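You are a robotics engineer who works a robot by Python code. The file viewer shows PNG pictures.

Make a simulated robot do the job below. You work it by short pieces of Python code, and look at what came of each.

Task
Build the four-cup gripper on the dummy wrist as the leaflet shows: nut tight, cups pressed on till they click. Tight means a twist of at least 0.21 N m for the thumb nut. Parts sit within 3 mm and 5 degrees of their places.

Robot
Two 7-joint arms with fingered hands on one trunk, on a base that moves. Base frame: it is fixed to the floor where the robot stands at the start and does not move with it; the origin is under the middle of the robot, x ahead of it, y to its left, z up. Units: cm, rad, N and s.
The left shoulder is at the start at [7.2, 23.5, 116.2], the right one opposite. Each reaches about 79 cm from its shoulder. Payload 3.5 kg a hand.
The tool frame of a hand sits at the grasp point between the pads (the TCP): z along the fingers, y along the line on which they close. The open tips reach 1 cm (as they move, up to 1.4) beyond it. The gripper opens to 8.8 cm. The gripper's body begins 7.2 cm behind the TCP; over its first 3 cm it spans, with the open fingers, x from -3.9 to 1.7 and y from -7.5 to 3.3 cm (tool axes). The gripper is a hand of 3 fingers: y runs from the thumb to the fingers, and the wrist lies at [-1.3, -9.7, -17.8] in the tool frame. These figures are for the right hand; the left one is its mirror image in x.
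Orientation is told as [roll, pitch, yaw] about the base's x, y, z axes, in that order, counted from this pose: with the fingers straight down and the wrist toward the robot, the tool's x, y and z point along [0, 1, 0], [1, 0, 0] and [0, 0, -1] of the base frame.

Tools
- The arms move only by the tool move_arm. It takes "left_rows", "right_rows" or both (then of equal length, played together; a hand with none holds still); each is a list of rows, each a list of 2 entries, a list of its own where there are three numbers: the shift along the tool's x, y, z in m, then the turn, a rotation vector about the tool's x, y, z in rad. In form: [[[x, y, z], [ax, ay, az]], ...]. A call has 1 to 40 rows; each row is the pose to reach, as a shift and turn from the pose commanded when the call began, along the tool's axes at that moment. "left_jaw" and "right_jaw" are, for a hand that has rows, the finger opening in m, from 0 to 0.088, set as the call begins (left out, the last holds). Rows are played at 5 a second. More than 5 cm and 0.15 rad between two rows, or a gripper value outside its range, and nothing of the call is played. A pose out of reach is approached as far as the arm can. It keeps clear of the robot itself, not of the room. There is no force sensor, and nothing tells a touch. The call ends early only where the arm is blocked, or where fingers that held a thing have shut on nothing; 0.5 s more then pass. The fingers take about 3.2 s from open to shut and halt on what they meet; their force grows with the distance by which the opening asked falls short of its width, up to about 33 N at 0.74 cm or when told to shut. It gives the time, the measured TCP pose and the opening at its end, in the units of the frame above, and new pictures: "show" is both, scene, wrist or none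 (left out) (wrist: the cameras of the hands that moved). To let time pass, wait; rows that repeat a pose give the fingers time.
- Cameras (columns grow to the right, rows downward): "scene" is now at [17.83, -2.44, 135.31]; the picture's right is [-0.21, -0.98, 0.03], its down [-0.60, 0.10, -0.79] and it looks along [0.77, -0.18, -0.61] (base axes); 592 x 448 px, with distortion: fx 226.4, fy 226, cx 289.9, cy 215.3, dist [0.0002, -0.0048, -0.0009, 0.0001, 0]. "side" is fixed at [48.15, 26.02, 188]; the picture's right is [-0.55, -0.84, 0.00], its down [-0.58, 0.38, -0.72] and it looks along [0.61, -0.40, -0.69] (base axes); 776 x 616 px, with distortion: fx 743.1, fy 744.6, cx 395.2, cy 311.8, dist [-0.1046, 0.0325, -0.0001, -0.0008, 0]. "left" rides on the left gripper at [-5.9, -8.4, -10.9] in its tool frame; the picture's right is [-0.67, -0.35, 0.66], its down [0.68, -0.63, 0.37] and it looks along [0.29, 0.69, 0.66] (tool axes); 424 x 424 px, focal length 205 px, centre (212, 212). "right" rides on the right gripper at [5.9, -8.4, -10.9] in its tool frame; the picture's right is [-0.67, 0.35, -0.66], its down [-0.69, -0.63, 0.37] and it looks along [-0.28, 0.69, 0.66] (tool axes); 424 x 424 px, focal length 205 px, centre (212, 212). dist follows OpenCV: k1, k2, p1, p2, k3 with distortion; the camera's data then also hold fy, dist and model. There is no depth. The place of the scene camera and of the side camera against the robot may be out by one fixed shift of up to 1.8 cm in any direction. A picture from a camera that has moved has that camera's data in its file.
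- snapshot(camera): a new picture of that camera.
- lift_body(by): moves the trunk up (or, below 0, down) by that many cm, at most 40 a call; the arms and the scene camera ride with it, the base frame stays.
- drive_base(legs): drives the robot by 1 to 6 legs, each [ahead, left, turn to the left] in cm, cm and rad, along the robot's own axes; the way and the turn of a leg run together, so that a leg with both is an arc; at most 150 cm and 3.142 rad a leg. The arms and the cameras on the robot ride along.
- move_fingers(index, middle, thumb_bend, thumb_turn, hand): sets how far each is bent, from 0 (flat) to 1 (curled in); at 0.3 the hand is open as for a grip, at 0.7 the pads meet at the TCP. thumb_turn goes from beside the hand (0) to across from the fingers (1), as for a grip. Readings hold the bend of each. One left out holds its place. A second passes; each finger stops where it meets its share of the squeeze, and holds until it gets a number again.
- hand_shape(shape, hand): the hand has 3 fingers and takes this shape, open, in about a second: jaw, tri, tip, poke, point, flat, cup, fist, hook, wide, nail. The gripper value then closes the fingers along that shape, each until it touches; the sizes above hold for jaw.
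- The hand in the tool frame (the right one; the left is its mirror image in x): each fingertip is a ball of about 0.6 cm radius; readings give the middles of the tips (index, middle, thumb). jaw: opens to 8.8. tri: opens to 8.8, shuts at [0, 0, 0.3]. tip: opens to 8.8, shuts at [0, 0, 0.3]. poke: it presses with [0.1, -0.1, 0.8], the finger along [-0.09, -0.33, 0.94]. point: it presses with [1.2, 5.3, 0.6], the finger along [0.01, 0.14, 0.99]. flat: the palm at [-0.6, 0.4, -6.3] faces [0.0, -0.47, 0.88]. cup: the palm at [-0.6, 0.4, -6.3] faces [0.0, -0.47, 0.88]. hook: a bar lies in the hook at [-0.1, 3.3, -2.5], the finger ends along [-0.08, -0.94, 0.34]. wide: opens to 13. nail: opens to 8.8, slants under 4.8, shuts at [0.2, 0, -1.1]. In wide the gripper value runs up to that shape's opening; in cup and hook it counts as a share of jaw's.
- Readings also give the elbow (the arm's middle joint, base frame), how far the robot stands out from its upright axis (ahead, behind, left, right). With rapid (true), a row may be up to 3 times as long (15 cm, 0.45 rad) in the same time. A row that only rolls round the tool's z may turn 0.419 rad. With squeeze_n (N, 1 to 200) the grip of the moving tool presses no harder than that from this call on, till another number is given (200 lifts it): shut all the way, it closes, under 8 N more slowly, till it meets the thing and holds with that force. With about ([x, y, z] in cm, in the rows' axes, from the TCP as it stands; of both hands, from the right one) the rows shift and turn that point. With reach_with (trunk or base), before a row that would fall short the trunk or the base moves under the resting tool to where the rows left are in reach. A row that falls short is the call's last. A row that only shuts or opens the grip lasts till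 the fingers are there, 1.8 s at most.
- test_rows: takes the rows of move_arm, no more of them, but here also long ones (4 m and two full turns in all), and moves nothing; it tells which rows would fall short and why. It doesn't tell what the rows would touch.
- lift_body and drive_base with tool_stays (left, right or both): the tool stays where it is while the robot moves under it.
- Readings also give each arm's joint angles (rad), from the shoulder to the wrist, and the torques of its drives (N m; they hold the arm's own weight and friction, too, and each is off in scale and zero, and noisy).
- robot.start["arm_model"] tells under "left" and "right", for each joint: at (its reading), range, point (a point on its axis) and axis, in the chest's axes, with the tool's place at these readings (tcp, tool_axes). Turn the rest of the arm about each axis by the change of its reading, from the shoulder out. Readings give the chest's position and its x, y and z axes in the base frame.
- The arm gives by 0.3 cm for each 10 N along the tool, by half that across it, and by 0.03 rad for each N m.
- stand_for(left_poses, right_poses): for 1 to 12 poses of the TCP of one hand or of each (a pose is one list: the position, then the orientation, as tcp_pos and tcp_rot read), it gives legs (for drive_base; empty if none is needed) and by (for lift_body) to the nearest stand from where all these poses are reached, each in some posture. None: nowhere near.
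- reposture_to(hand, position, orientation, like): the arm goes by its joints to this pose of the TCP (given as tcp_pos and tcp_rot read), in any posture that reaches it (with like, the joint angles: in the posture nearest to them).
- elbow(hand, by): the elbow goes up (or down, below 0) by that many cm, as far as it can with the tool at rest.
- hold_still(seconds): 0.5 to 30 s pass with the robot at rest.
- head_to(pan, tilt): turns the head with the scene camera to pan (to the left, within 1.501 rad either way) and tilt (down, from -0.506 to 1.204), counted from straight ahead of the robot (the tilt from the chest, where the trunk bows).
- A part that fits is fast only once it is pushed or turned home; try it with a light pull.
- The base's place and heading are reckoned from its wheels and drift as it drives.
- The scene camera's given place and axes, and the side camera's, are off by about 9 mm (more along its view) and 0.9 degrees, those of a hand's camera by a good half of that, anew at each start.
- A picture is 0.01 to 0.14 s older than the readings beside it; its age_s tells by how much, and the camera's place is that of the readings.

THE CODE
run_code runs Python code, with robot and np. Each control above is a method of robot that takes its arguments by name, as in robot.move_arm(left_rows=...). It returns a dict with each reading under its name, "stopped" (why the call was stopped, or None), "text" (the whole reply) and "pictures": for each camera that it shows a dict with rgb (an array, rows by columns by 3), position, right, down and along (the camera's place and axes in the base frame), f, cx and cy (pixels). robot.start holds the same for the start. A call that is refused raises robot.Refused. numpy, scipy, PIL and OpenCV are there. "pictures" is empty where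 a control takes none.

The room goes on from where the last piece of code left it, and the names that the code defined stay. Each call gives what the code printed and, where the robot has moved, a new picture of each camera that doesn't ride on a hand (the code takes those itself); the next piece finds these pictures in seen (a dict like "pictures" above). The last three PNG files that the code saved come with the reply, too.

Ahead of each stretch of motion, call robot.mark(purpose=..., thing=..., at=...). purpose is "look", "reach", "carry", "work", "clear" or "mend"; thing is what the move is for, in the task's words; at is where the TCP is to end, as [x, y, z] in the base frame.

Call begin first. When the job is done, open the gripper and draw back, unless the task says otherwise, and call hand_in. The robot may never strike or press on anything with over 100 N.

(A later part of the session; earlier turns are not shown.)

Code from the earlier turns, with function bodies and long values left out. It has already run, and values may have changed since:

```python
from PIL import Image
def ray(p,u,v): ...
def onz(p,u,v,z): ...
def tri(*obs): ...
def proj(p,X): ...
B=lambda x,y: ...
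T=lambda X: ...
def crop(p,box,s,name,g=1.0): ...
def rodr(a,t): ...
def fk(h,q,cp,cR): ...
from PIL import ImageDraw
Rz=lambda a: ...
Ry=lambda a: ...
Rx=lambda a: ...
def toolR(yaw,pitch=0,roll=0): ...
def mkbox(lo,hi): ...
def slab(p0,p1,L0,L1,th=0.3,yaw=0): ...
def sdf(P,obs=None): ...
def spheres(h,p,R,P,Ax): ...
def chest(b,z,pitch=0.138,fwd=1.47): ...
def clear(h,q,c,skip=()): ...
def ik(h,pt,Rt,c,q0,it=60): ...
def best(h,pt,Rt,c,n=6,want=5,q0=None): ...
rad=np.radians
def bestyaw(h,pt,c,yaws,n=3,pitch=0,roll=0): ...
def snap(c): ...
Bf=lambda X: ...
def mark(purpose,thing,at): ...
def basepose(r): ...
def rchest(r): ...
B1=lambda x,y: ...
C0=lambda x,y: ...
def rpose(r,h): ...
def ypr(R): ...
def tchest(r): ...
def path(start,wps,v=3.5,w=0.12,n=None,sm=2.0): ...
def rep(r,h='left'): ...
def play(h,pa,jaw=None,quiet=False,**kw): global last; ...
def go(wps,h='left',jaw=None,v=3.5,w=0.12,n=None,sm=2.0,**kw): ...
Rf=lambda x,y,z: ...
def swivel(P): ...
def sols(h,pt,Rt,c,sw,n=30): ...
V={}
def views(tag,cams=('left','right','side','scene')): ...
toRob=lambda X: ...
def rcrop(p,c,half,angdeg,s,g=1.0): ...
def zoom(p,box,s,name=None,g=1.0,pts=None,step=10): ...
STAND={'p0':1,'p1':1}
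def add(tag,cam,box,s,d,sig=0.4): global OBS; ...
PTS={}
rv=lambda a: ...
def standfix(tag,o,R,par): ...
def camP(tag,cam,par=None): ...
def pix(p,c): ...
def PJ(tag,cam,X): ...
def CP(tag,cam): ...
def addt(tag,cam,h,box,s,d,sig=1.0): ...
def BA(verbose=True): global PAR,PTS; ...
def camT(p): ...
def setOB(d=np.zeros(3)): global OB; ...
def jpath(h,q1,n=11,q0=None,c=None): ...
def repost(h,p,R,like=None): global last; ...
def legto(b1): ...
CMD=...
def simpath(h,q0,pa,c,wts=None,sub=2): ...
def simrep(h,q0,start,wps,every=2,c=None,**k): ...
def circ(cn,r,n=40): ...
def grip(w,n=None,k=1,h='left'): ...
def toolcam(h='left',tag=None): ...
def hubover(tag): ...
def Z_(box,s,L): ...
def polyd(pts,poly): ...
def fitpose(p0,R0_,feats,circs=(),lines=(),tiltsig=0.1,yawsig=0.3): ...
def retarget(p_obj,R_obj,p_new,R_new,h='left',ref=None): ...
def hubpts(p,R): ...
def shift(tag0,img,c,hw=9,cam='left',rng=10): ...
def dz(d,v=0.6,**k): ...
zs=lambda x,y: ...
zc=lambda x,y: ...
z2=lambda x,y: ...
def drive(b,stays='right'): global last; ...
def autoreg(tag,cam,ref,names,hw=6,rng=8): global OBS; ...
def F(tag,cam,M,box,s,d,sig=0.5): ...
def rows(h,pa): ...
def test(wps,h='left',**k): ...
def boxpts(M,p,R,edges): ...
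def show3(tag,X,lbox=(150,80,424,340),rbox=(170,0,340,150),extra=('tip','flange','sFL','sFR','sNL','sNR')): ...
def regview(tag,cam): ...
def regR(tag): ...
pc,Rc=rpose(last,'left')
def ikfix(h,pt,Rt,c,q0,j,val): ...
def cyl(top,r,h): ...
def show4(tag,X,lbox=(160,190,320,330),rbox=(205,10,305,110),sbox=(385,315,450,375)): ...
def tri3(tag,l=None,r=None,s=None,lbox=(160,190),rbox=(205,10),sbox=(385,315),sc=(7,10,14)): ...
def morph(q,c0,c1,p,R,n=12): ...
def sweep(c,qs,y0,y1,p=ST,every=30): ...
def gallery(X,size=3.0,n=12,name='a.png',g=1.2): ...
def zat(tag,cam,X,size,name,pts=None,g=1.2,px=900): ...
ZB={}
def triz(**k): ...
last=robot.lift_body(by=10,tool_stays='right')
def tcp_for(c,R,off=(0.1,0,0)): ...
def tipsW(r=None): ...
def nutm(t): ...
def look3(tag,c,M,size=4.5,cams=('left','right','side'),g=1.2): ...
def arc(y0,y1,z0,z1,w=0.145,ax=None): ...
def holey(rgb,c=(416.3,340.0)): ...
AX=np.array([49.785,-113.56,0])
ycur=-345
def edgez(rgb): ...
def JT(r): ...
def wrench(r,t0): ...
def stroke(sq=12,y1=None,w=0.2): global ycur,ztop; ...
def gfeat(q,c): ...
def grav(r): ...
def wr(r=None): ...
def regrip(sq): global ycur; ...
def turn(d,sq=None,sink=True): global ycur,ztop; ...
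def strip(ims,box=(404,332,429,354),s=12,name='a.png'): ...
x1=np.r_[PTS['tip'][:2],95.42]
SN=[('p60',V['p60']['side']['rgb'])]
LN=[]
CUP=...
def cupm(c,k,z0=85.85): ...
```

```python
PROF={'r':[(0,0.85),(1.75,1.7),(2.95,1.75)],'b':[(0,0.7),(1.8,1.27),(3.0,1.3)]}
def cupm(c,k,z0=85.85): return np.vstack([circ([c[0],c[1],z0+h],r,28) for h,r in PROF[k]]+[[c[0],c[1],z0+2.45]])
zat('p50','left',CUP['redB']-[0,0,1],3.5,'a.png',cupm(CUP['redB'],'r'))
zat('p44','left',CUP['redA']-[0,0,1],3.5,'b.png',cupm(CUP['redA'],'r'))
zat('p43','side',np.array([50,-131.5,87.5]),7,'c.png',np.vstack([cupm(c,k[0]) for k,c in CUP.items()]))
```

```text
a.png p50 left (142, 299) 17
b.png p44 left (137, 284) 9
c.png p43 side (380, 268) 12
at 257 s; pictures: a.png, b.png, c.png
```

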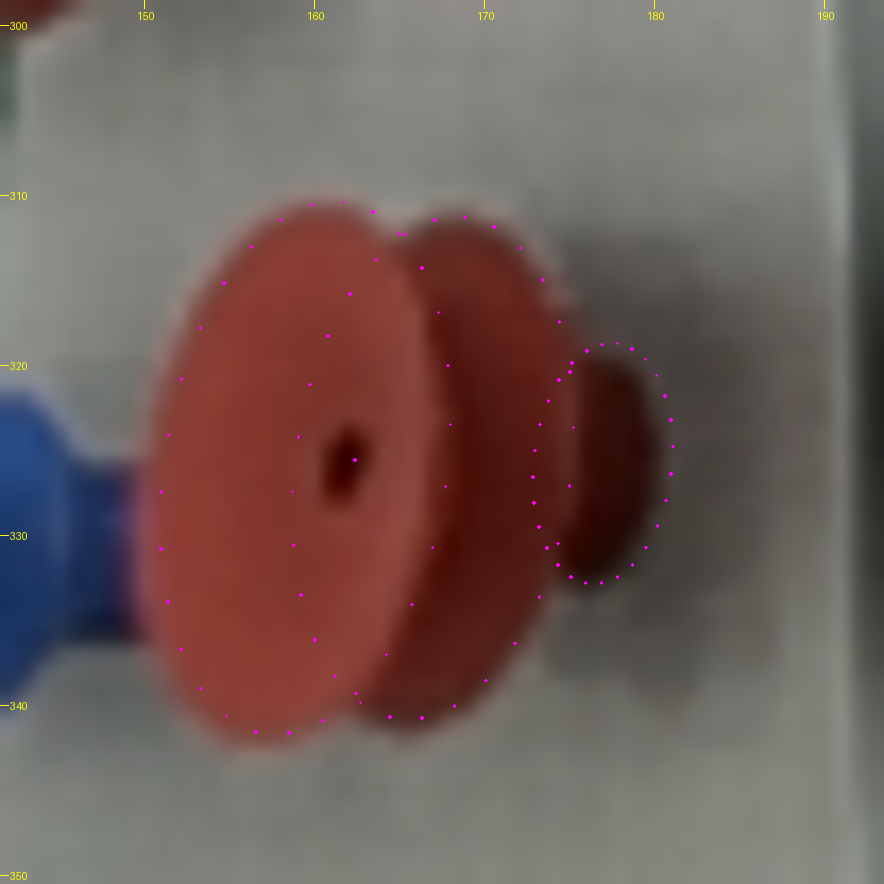

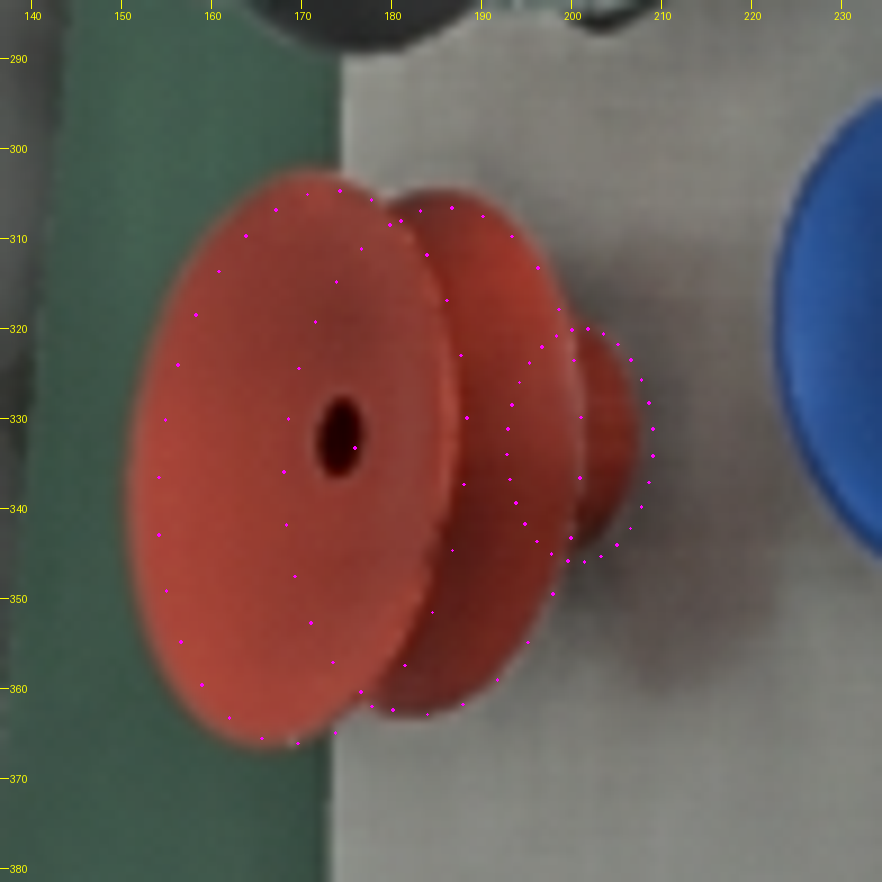

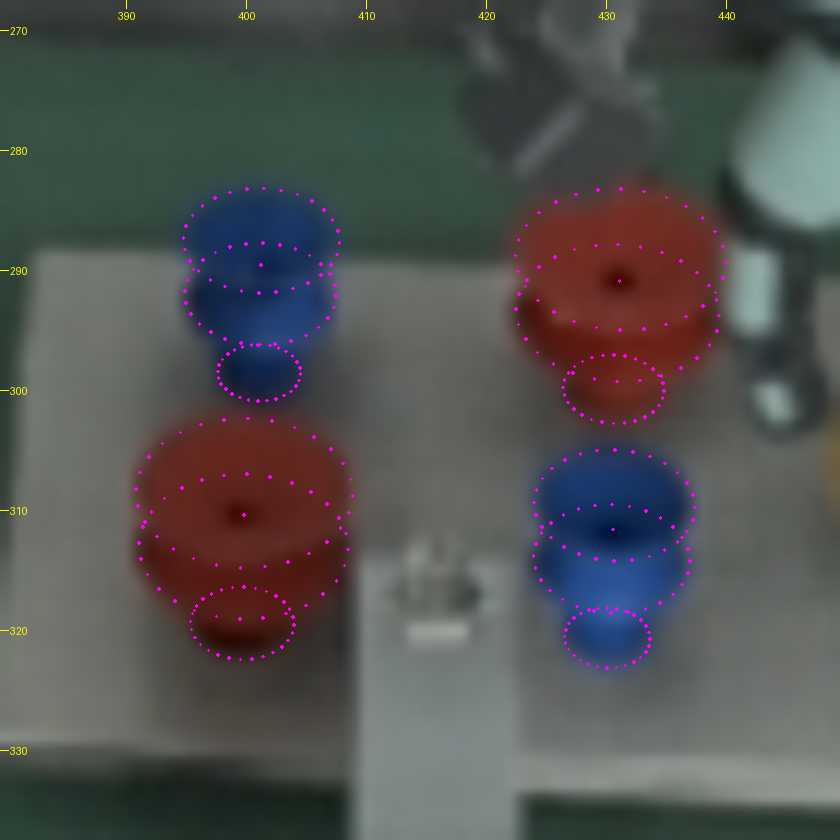

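```python
NIP=dict(sL=np.array([49.55,-105.3,94.4]),sR=np.array([49.82,-121.6,94.4]),gF=np.array([55.37,-113.35,94.4]),gN=np.array([43.99,-113.55,94.4]))
def nipm(c): return np.vstack([circ(c,0.3,10),circ(c-[0,0,1.1],0.7,18),circ(c-[0,0,1.5],0.7,18),[c]])
def multi(items,name,size=2.0,px=300,cols=4,g=1.2):
    W=Image.new('RGB',(cols*px,px*((len(items)+cols-1)//cols)));MB[name]=[]
    for i,(t,c,X,M) in enumerate(items):
        o,R=camP(t,c);d=((X-o)@R)[2];hw=max(4,int(size*V[t][c]['f']/d));u,v_=[int(a) for a in PJ(t,c,X[None])[0]];s=px/(2*hw)
        a=np.clip(255*(V[t][c]['rgb']/255.)**(1/g),0,255).astype(np.uint8)
        im=Image.fromarray(a).crop((u-hw,v_-hw,u+hw,v_+hw)).resize((px,px),Image.BICUBIC);dr=ImageDraw.Draw(im)
        if M is not None:
            for x,y in (PJ(t,c,M)+.5-[u-hw,v_-hw])*s: dr.ellipse([x-1,y-1,x+1,y+1],fill=(255,0,255))
        dr.text((4,4),f'{t} {c} {d:.0f}',fill='yellow');W.paste(im,(px*(i%cols),px*(i//cols)));MB[name].append((t,c,(u-hw,v_-hw),s,px*(i%cols),px*(i//cols),px))
    W.save(name)
MB={}
def trim(name,*pts):
    ob=[]
    for x,y in pts:
        for t,c,b,s,x0,y0,px in MB[name]:
            if x0<=x<x0+px and y0<=y<y0+px: ob.append((CP(t,c),*Z_(b,s,[(x-x0,y-y0)])[0]))
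    x,e=tri(*ob);print(x,e);return x
multi([(t,c,NIP[k]-[0,0,0.7],nipm(NIP[k])) for k in NIP for t,c in (('p62','left'),('p57','left'),('p62','right'),('p43','side'))],'a.png',1.7)
```

```text
at 257 s; pictures: a.png
```

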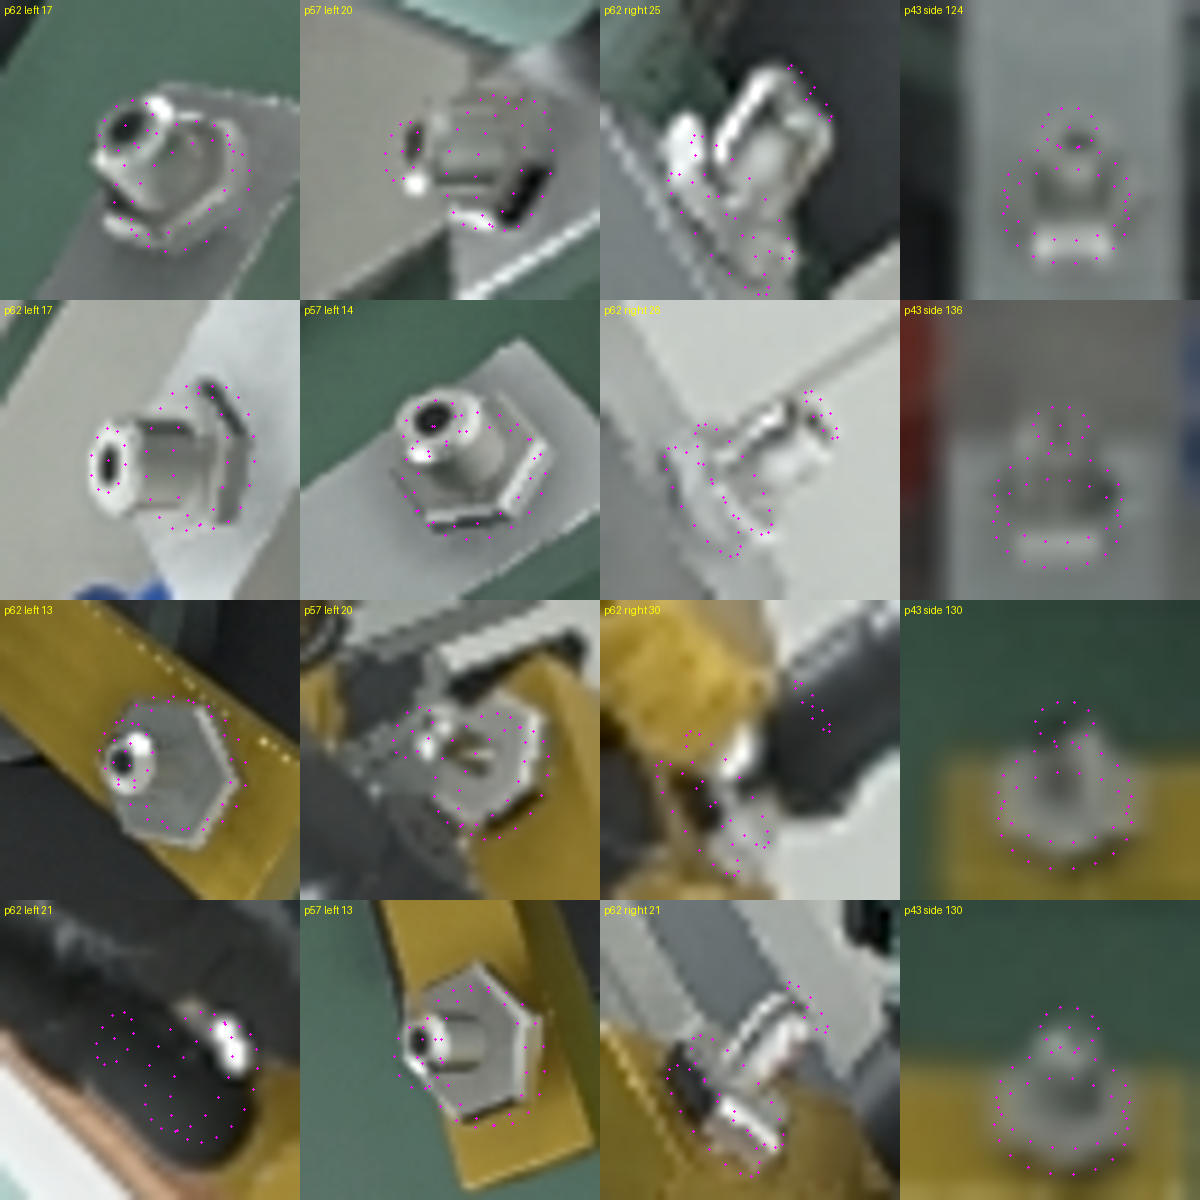

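```python
trim('a.png',(127,126),(413,141),(803,97),(1077,140))
trim('a.png',(109,467),(433,418),(815,422))
trim('a.png',(121,763),(1068,738))
trim('a.png',(418,1041),(797,1008),(1068,1035))
q=np.array(last['left_joint angles']);e=CMD['left'];cA=tchest(last)
PLAN=[('redB','sL',-152,-172),('redA','sR',-155,-170),('blueA','gF',-215,-200),('blueB','gN',-175,-185)]
for c,n,y1,y2 in PLAN:
    print('==',c,n);R1,R2=toolR(rad(y1)),toolR(rad(y2));pc=np.r_[CUP[c][:2],88.35];pp=np.r_[NIP[n][:2],95.7]
    q,e=simrep('left',q,e,[(np.r_[e[0][:2],99.5],None),(np.r_[pc[:2],99.5],R1),(pc,R1)],every=0)
    q,e=simrep('left',q,e,[(np.r_[pc[:2],100],None),(np.r_[pp[:2],100],R2),(pp,R2)],every=0)
```

```text
[  49.54 -105.28   94.3 ] [0.04, 0.13, 0.03, 0.09]
[  49.88 -121.64   94.35] [0.04, 0.05, 0.06]
[  55.29 -113.53   94.04] [0.07, 0.07]
[  44.06 -113.5    94.3 ] [0.1, 0.07, 0.06]
== redB sL
min clear (3.6, 'leaf', 18) limit margins [1.64 1.06 1.22 0.34 1.27 1.87 1.01] max step [0.04 0.08 0.04 0.1  0.06 0.07 0.16] end [ 0.48  1.14 -1.22  1.62 -1.41  0.58  1.76]
min clear (4.3, 'leaf', 18) limit margins [1.34 0.81 1.18 0.12 1.33 2.24 1.  ] max step [0.06 0.08 0.04 0.1  0.05 0.05 0.08] end [ 0.19  1.66 -1.38  2.3  -1.53  0.34  1.58]
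== redA sR
min clear (6.8, 'wall', 5) limit margins [1.35 0.83 1.19 0.12 1.17 2.12 0.83] max step [0.07 0.07 0.03 0.1  0.05 0.06 0.12] end [ 0.61  0.94 -1.23  1.52 -1.61  0.67  1.93]
min clear (6.8, 'wall', 5) limit margins [1.65 1.13 1.33 0.42 1.17 2.1  0.83] max step [0.05 0.08 0.02 0.1  0.05 0.03 0.12] end [ 0.5   1.37 -1.24  2.02 -1.53  0.71  1.7 ]
== blueA gF
min clear (4.5, 'wall', 18) limit margins [1.66 1.13 1.13 0.42 1.26 1.47 1.27] max step [0.06 0.06 0.04 0.1  0.02 0.11 0.12] end [ 0.79  0.86 -1.43  1.41 -1.6   1.3   0.81]
min clear (3.2, 'leaf', 0) limit margins [1.68 0.99 1.14 0.44 1.26 1.48 1.97] max step [0.07 0.1  0.02 0.1  0.05 0.07 0.05] end [ 0.52  1.51 -1.37  2.   -1.43  1.    0.93]
== blueB gN
min clear (3.3, 'leaf', 18) limit margins [1.69 1.   1.21 0.45 1.44 1.77 1.62] max step [0.04 0.08 0.03 0.11 0.02 0.03 0.08] end [ 0.7   0.93 -1.27  1.24 -1.34  1.03  1.16]
min clear (4.0, 'leaf', 18) limit margins [1.68 1.12 1.13 0.18 1.03 1.79 1.17] max step [0.04 0.07 0.04 0.13 0.1  0.06 0.08] end [ 0.53  1.37 -1.43  2.25 -1.84  0.68  1.82]
at 257 s; pictures: none, as the robot has not moved
```

```python
NIP.update(sL=np.array([49.54,-105.3,94.32]),sR=np.array([49.87,-121.62,94.32]),gF=np.array([55.35,-113.38,94.27]),gN=np.array([44.02,-113.55,94.27]))
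PROF={'r':[(0,0.85),(1.8,1.73),(3.03,1.8)],'b':[(0,0.7),(1.8,1.27),(3.03,1.3)]}
CO=np.array([0.1,0.0,0]);CB=np.array([0.12,-0.12,0])
def approach(c,yw,zt,jaw,tag):
    global Rc,pc
    Rc=toolR(rad(yw));pc=np.r_[CUP[c][:2],88.3]-Rc@CO+CB;p=CMD['left'][0].copy();d=pc-p;d[2]=0;d/=np.linalg.norm(d)
    W_=[(np.r_[p[:2],zt-1.5],None),(np.r_[p[:2],zt]+1.5*d,None),(np.r_[pc[:2],zt-1]-1.5*d,Rc),(pc+[0,0,2.3],Rc)]
    if not test(W_+[(pc,Rc)]): return
    mark('reach',('red' if c[0]=='r' else 'blue')+' cup',pc)
    go(W_,jaw=jaw,v=3.0,sm=1.3)
    look3(tag,CUP[c]+[0,0,0.5],np.vstack([cupm(CUP[c],c[0]),tipsW()]),5.5,('left','side','scene'))
approach('redB',-152,99.5,5.0,'p63')
```

```text
every row is in reach
left t 260.3 stop None pos [  53.1  -128.29   90.52] ypr [-152.12    0.     -0.23] err [ 0.06  0.28 -0.08] open 4.9 bend [0.47, 0.48, 0.48, 1.0]
   q [ 0.51  1.22 -1.24  1.72 -1.42  0.56  1.82] elbow [  70.84 -104.38  126.39] chestz 136.4 clear (4.7, 'leaf', 18) tq [7.71, 8.55, 4.13, 2.2, 0.12, -0.02, 0.13]
a.png p63 left (155, 187) 6
b.png p63 side (371, 280) 16
c.png p63 scene (301, 329) 23
at 260 s; pictures: scene, side, a.png, b.png, c.png
```

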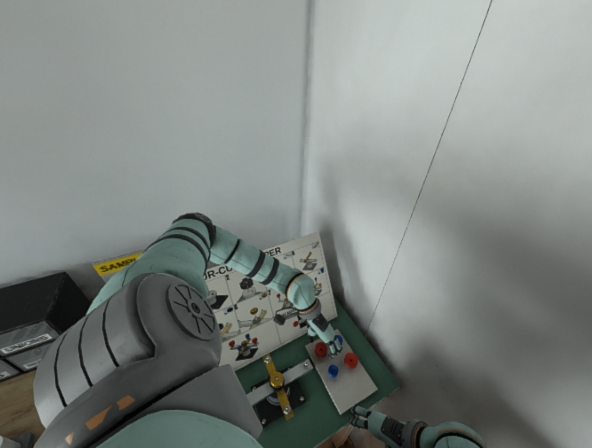

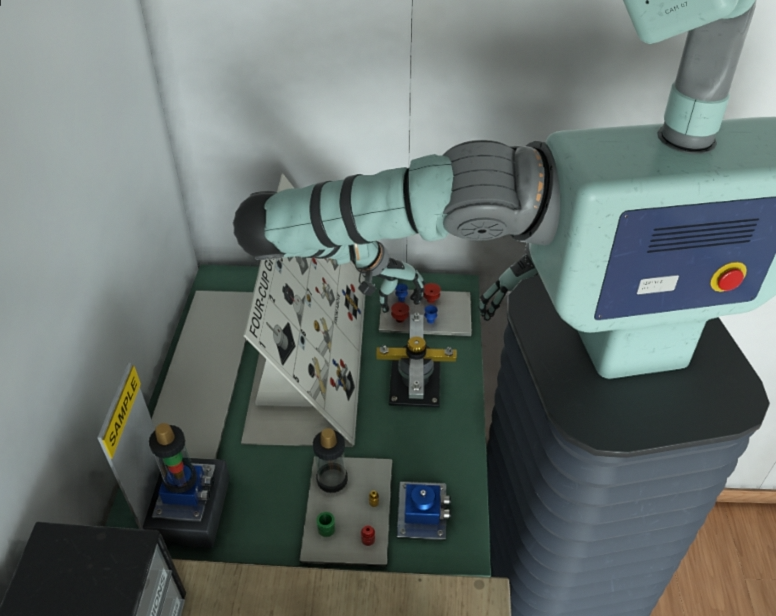

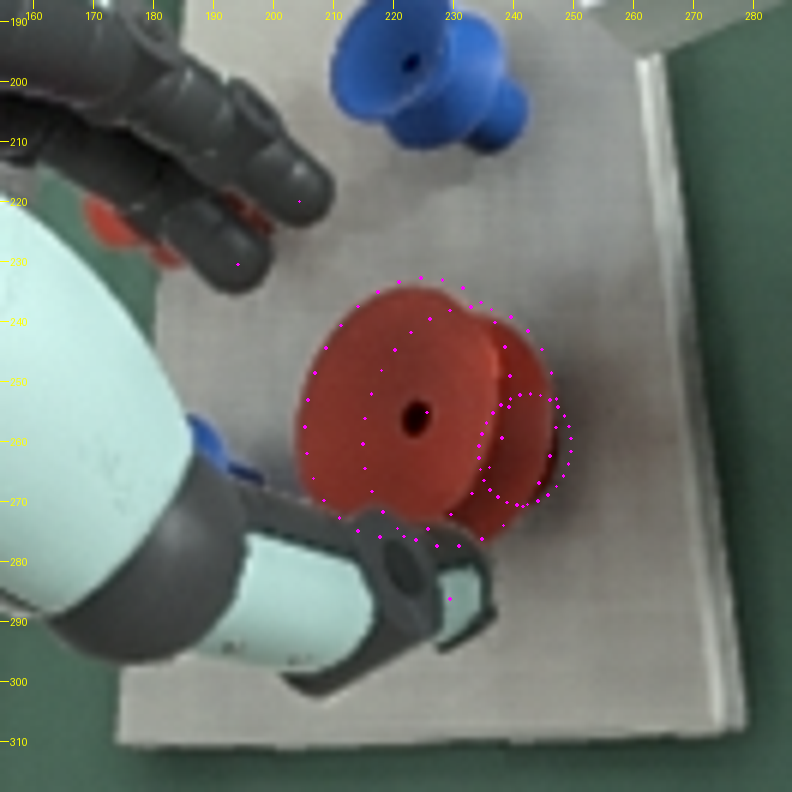

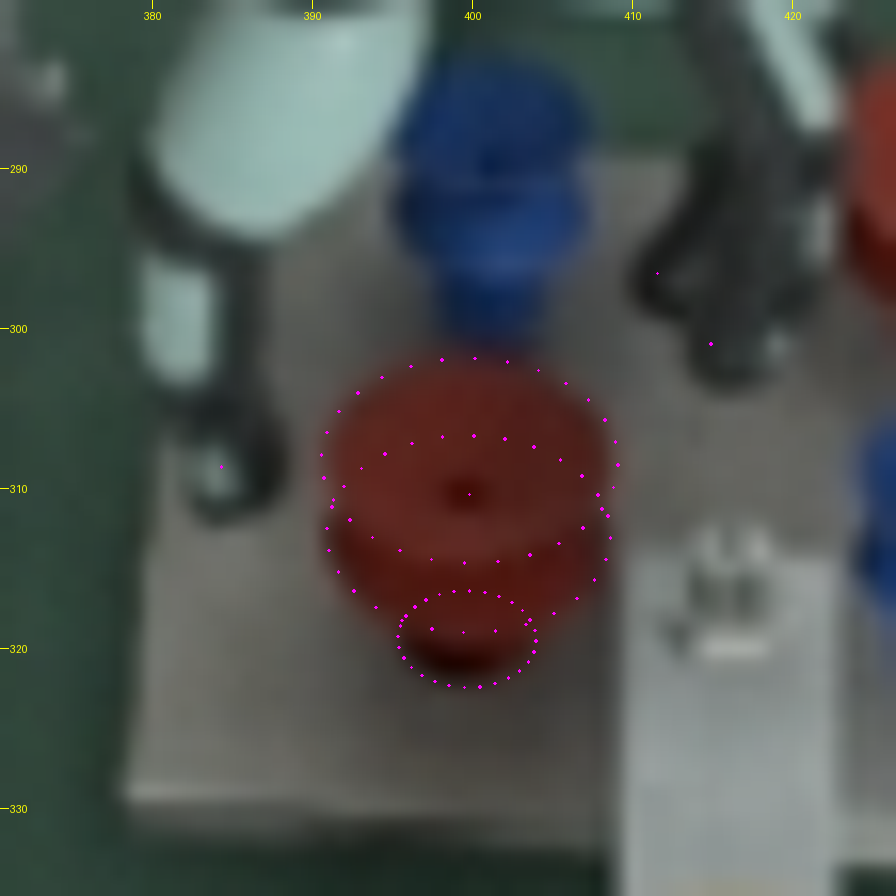

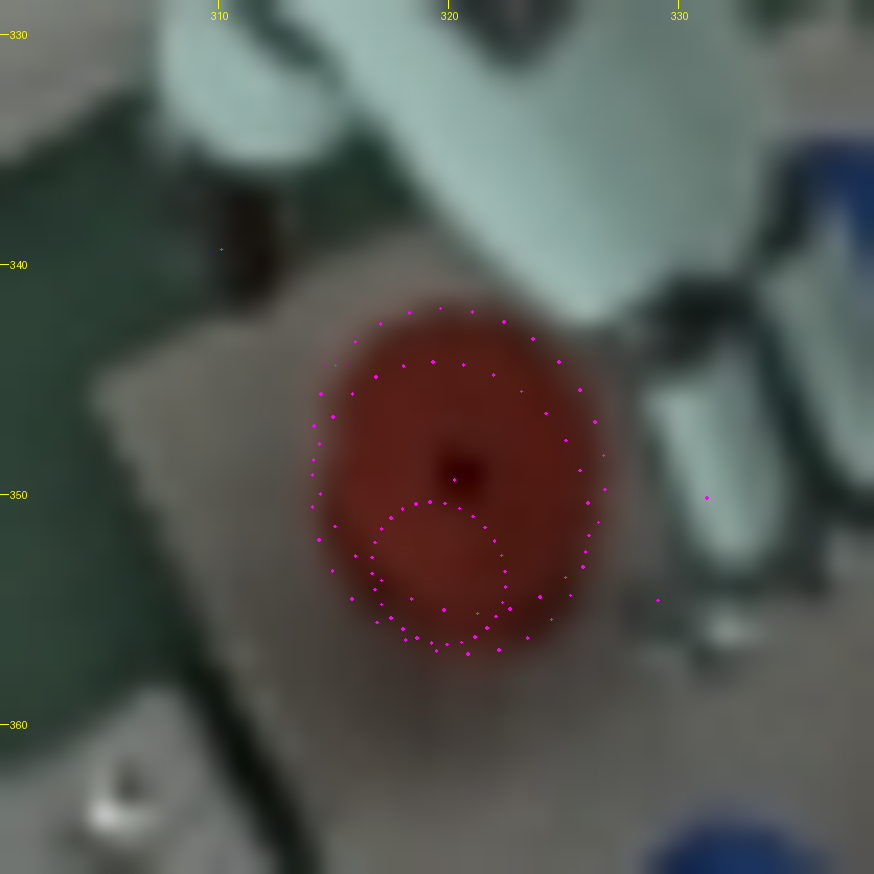

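```python
def cupoff(uv,z=88.3):
    t=ZB['a.png'][0];xl=onz(CP(t,'left'),*Z_(*ZB['a.png'][2:],[uv])[0],z);p,R=rpose(last,'left');o=CMD['left'][1].T@(xl-p);print(xl,'tool',o);return o
cupoff((415,418));cupoff((415,418),88.4)
xc=triz(b=(465,494),c=(461,475))
for k in [dict(a=(299,195),b=(725,352)),dict(a=(237,263),b=(668,277))]:
    t_=triz(**k);print('  ',Rc.T@(t_-xc))
```

```text
[  53.01 -128.75   88.3 ] tool [0.36 0.3  2.22]
[  53.05 -128.68   88.4 ] tool [0.31 0.23 2.12]
[  53.03 -128.68   88.17] [0.0, 0.0]
[  49.91 -129.43   90.04] [0.05, 0.05]
   [-0.8   3.1  -1.86]
[  50.64 -130.71   90.03] [0.03, 0.03]
   [ 0.67  3.06 -1.86]
at 260 s; pictures: none, as the robot has not moved
```

```python
def take(c,dx,dy,dzz,tag,sq=10):
    p=CMD['left'][0].copy();d=CMD['left'][1]@np.array([dx,dy,0])
    go([(p+d+[0,0,-0.7],None),(p+d+[0,0,dzz],None)],v=0.9,sm=0.5)
    grip(0,sq)
    look3(tag,CUP[c]-[0,0,0.5],np.vstack([cupm(CUP[c],c[0]),tipsW()]),4.5,('left','side','scene'))
take('redB',0.23,0.08,-2.15,'p64');print(wr())
```

```text
left t 261.5 stop None pos [  52.95 -128.78   88.32] ypr [-152.12    0.     -0.23] err [-0.13  0.04 -0.13] open 4.9 bend [0.47, 0.48, 0.48, 1.0]
   q [ 0.5   1.16 -1.24  1.64 -1.4   0.56  1.76] elbow [  69.89 -105.06  125.04] chestz 136.4 clear (3.7, 'leaf', 18) tq [7.84, 8.5, 3.87, 2.27, 0.14, -0.09, 0.12]
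left t 263.1 stop None pos [  52.98 -128.78   88.34] ypr [-152.12    0.     -0.23] err [-0.1   0.03 -0.11] open 2.92 bend [0.57, 0.58, 0.56, 1.0]
   q [ 0.5   1.16 -1.24  1.64 -1.4   0.56  1.76] elbow [  69.93 -104.96  125.01] chestz 136.27 clear (3.7, 'leaf', 18) tq [7.61, 7.79, 4.17, 2.01, 0.17, -0.05, 0.1]
tips [[-0.54, 1.99, 0.29], [0.89, 1.97, 0.28], [-0.01, -2.17, 0.22]]
a.png p64 left (160, 193) 7
b.png p64 side (376, 289) 19
c.png p64 scene (305, 335) 30
[-0.19 -0.35 -0.7   0.02 -0.01  0.01]
at 263 s; pictures: scene, side, a.png, b.png, c.png
```

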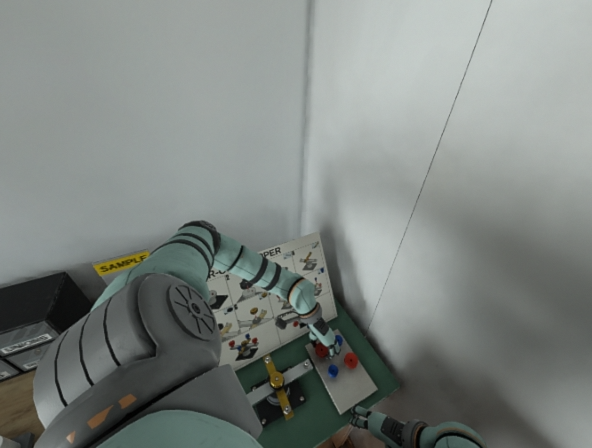

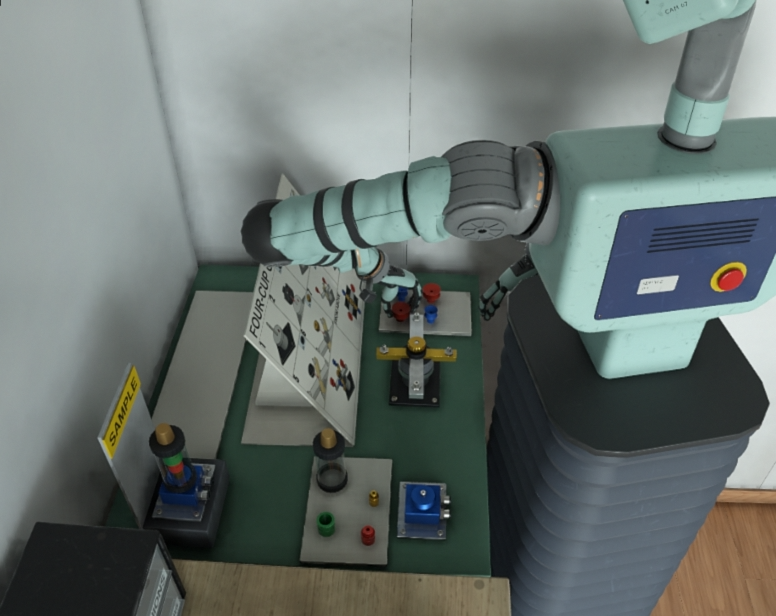

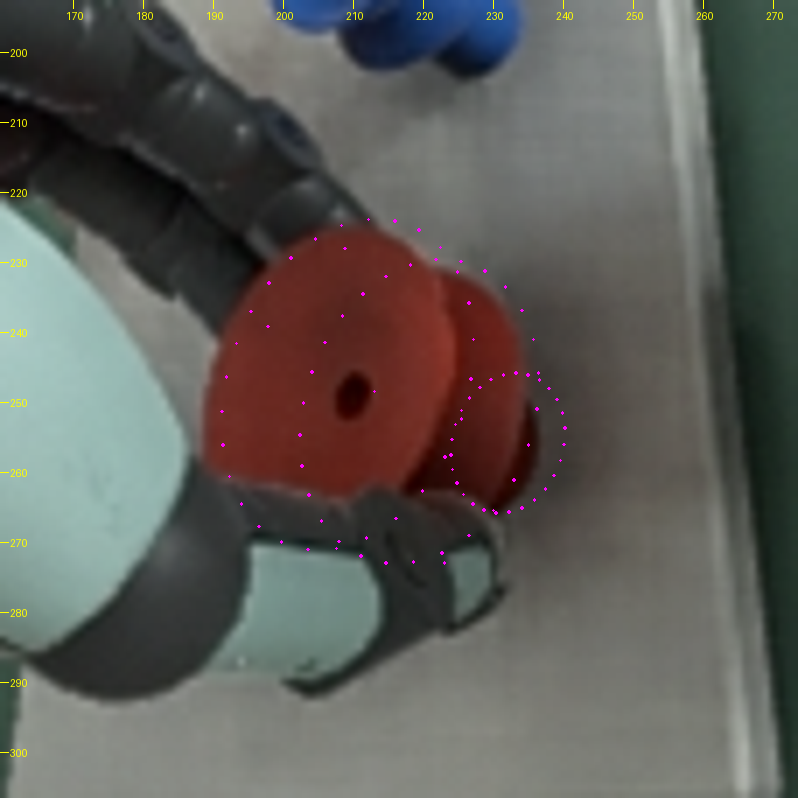

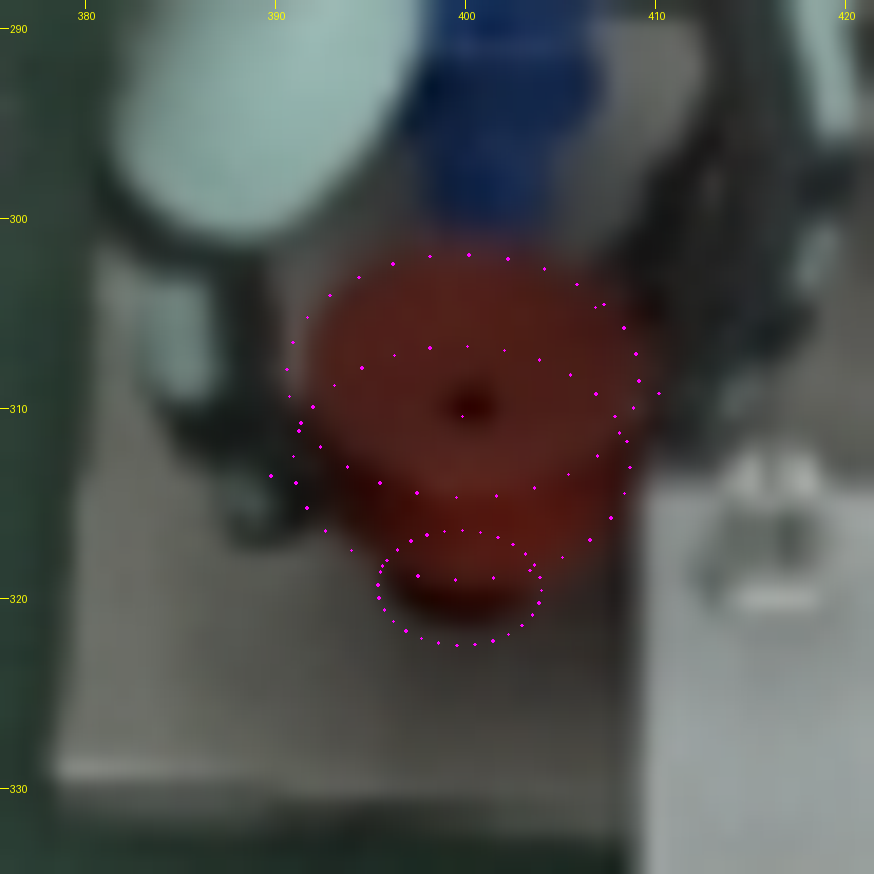

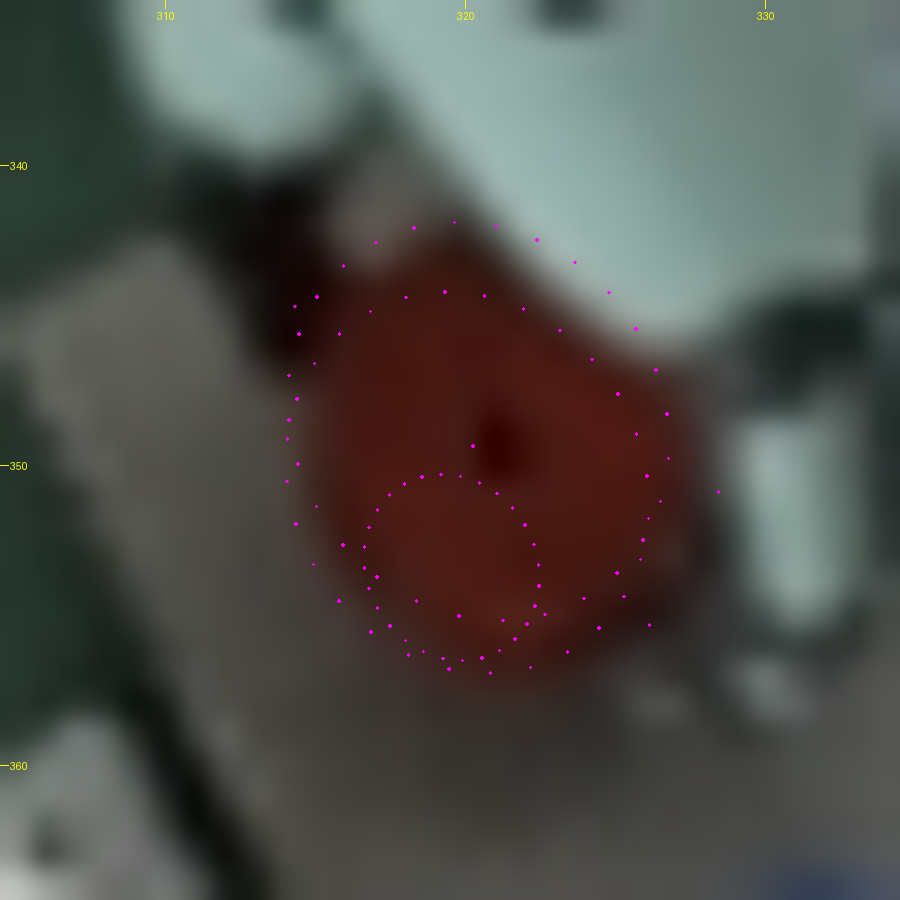

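```python
xh=triz(a=(352,396),b=(471,406),c=(499,450));p,R=CMD['left'];HO=R.T@(xh-p);print(HO)
def cupat(n,k,gap): return np.vstack([cupm(NIP[n],k,NIP[n][2]+gap),circ(NIP[n],0.42 if k=='r' else 0.28,10)])
def carry(n,k,yw,zt,tag,gap=0.6):
    R2=toolR(rad(yw));pp=NIP[n]+[0,0,2.45+gap]-R2@HO;p=CMD['left'][0].copy();d=pp-p;d[2]=0;d/=np.linalg.norm(d)
    W_=[(np.r_[p[:2],zt-5],None),(np.r_[p[:2],zt]+2*d,None),(np.r_[pp[:2],zt]-1.0*d,R2),(pp,R2)]
    if not test(W_): return
    mark('carry',('red' if k=='r' else 'blue')+' cup',pp-[0,0,gap])
    go(W_,v=2.8,sm=1.2)
    look3(tag,NIP[n]+[0,0,1.3],cupat(n,k,gap),4.0)
carry('sL','r',-172,100,'p65');print(shift('p64',V['p65']['left'],(210,249)))
```

```text
[  52.9  -128.83   88.21] [0.09, 0.03, 0.06]
[-0.07  0.17  0.24]
every row is in reach
left t 266.6 stop None pos [  49.66 -105.13   97.78] ypr [-171.94   -0.23   -0.4 ] err [-0.06  0.21  0.17] open 2.79 bend [0.57, 0.58, 0.56, 1.0]
   q [ 0.18  1.73 -1.36  2.37 -1.47  0.35  1.54] elbow [ 72.4  -94.3  138.81] chestz 136.3 clear (9.3, 'cork', 0) tq [1.8, 9.62, 1.51, 2.9, 0.1, 0.04, 0.11]
lBL [-0.5   0.25] 0.98; sNL [-1.    0.25] 0.97; sNR [-1.5   0.25] 0.84; sFR [-2.   -1.75] 0.82; picL [-1.   0.5] 0.99; 
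reg p65 right 0.7 [-0.33 -0.03  0.   -0.43 -0.34 -0.4 ]
a.png p65 left (178, 207) 9
b.png p65 right (186, -36) 13
c.png p65 side (392, 352) 18
(array([0.5 , 0.25]), 0.95)
at 267 s; pictures: scene, side, a.png, b.png, c.png
```

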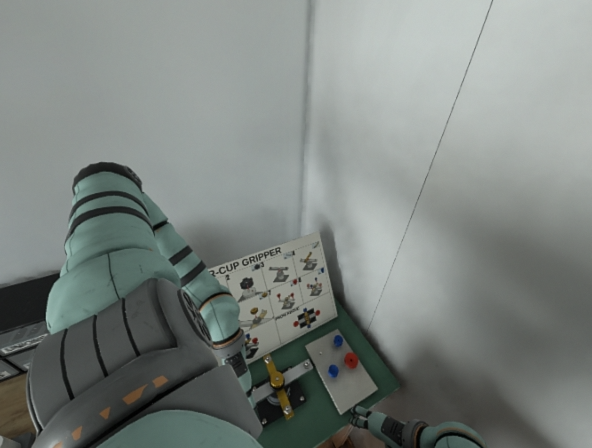

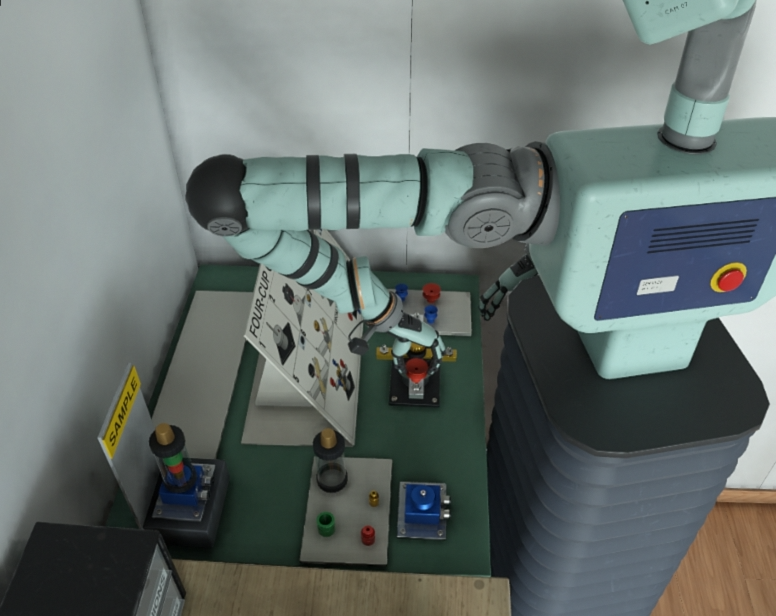

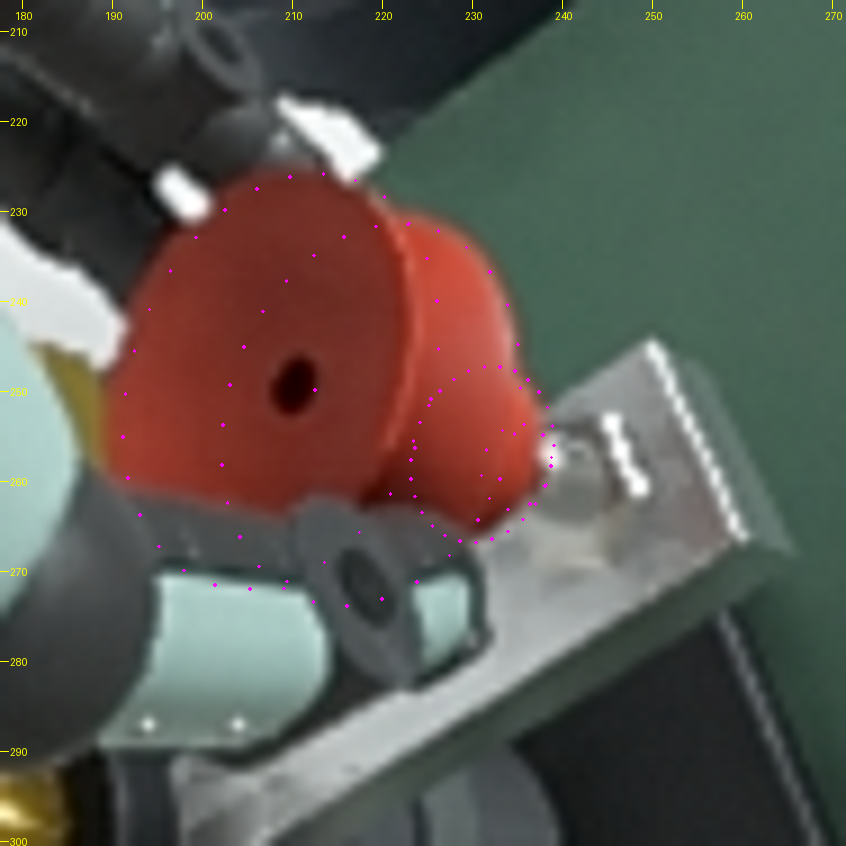

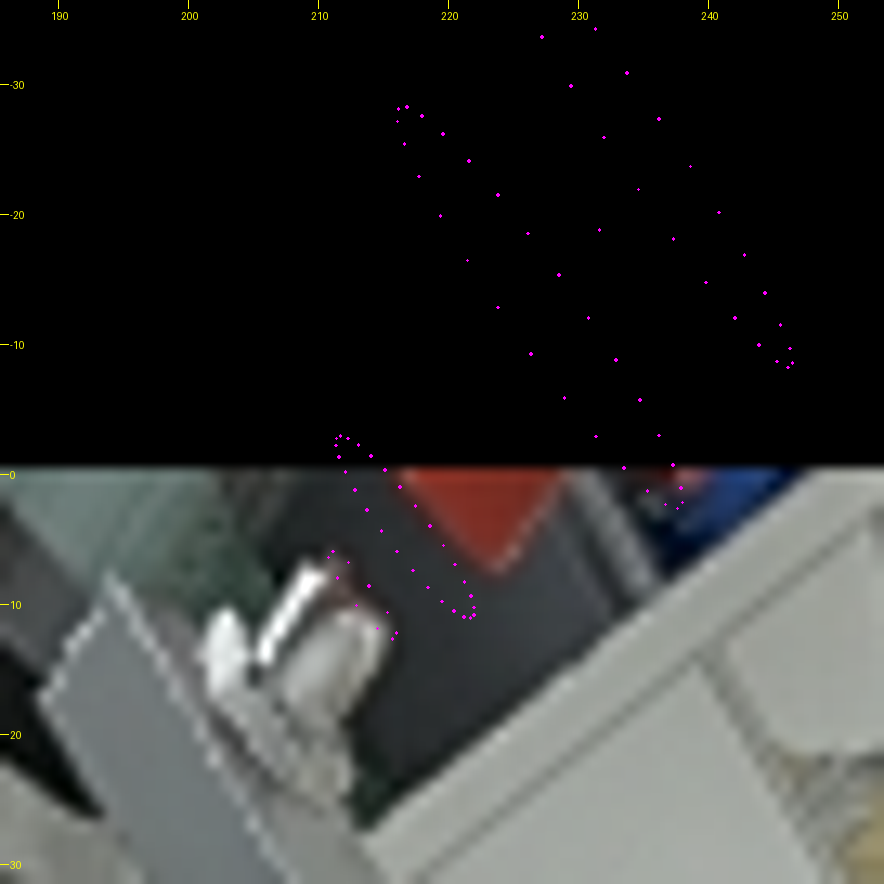

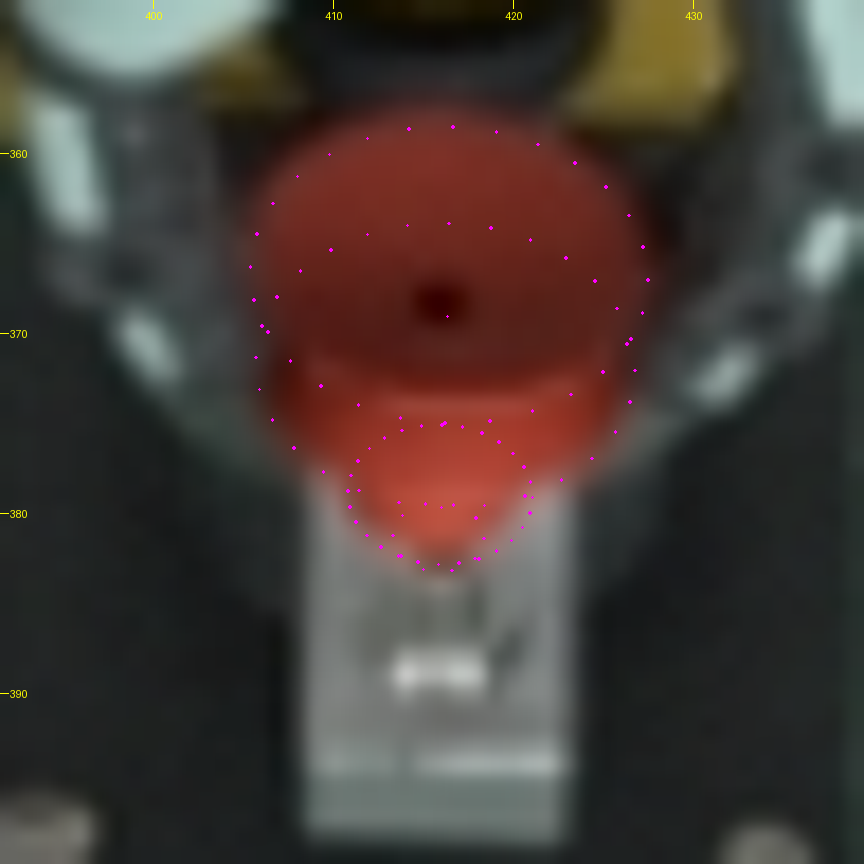

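```python
print(triz(a=(294,386),c=(439,304)))
dz(np.array([-0.03,0,-1.25]),v=0.4);print(wr())
look3('p66',NIP['sL']+[0,0,0.8],cupat('sL','r',-0.3),4.0);print(shift('p65',V['p66']['left'],(210,249)))
```

```text
[  49.61 -105.25   97.65] [0.05, 0.05]
[  49.61 -105.25   97.65]
left t 267.7 stop None pos [  49.65 -105.14   96.66] ypr [-171.94   -0.23   -0.4 ] err [-0.04  0.2   0.3 ] open 2.8 bend [0.58, 0.58, 0.55, 1.0]
   q [ 0.18  1.7  -1.37  2.34 -1.49  0.35  1.55] elbow [ 72.54 -93.98 137.43] chestz 136.32 clear (8.3, 'cork', 0) tq [1.79, 7.66, 0.89, 1.8, -0.05, -0.2, 0.05]
[ -2.69  -0.73 -10.05  -0.01  -0.     0.03]
lBL [-0.5  0.5] 0.98; sNL [-1.    0.25] 0.91; sNR [-1.25  0.25] 0.86; sFR [-0.75 -0.25] 0.83; picL [-1.   0.5] 0.99; 
reg p66 right 0.6 [-0.16  0.11  0.07 -0.31 -0.29 -0.25]
a.png p66 left (174, 206) 9
b.png p66 right (184, -31) 13
c.png p66 side (391, 354) 18
(array([-0.5,  0. ]), 0.99)
at 268 s; pictures: scene, side, a.png, b.png, c.png
```

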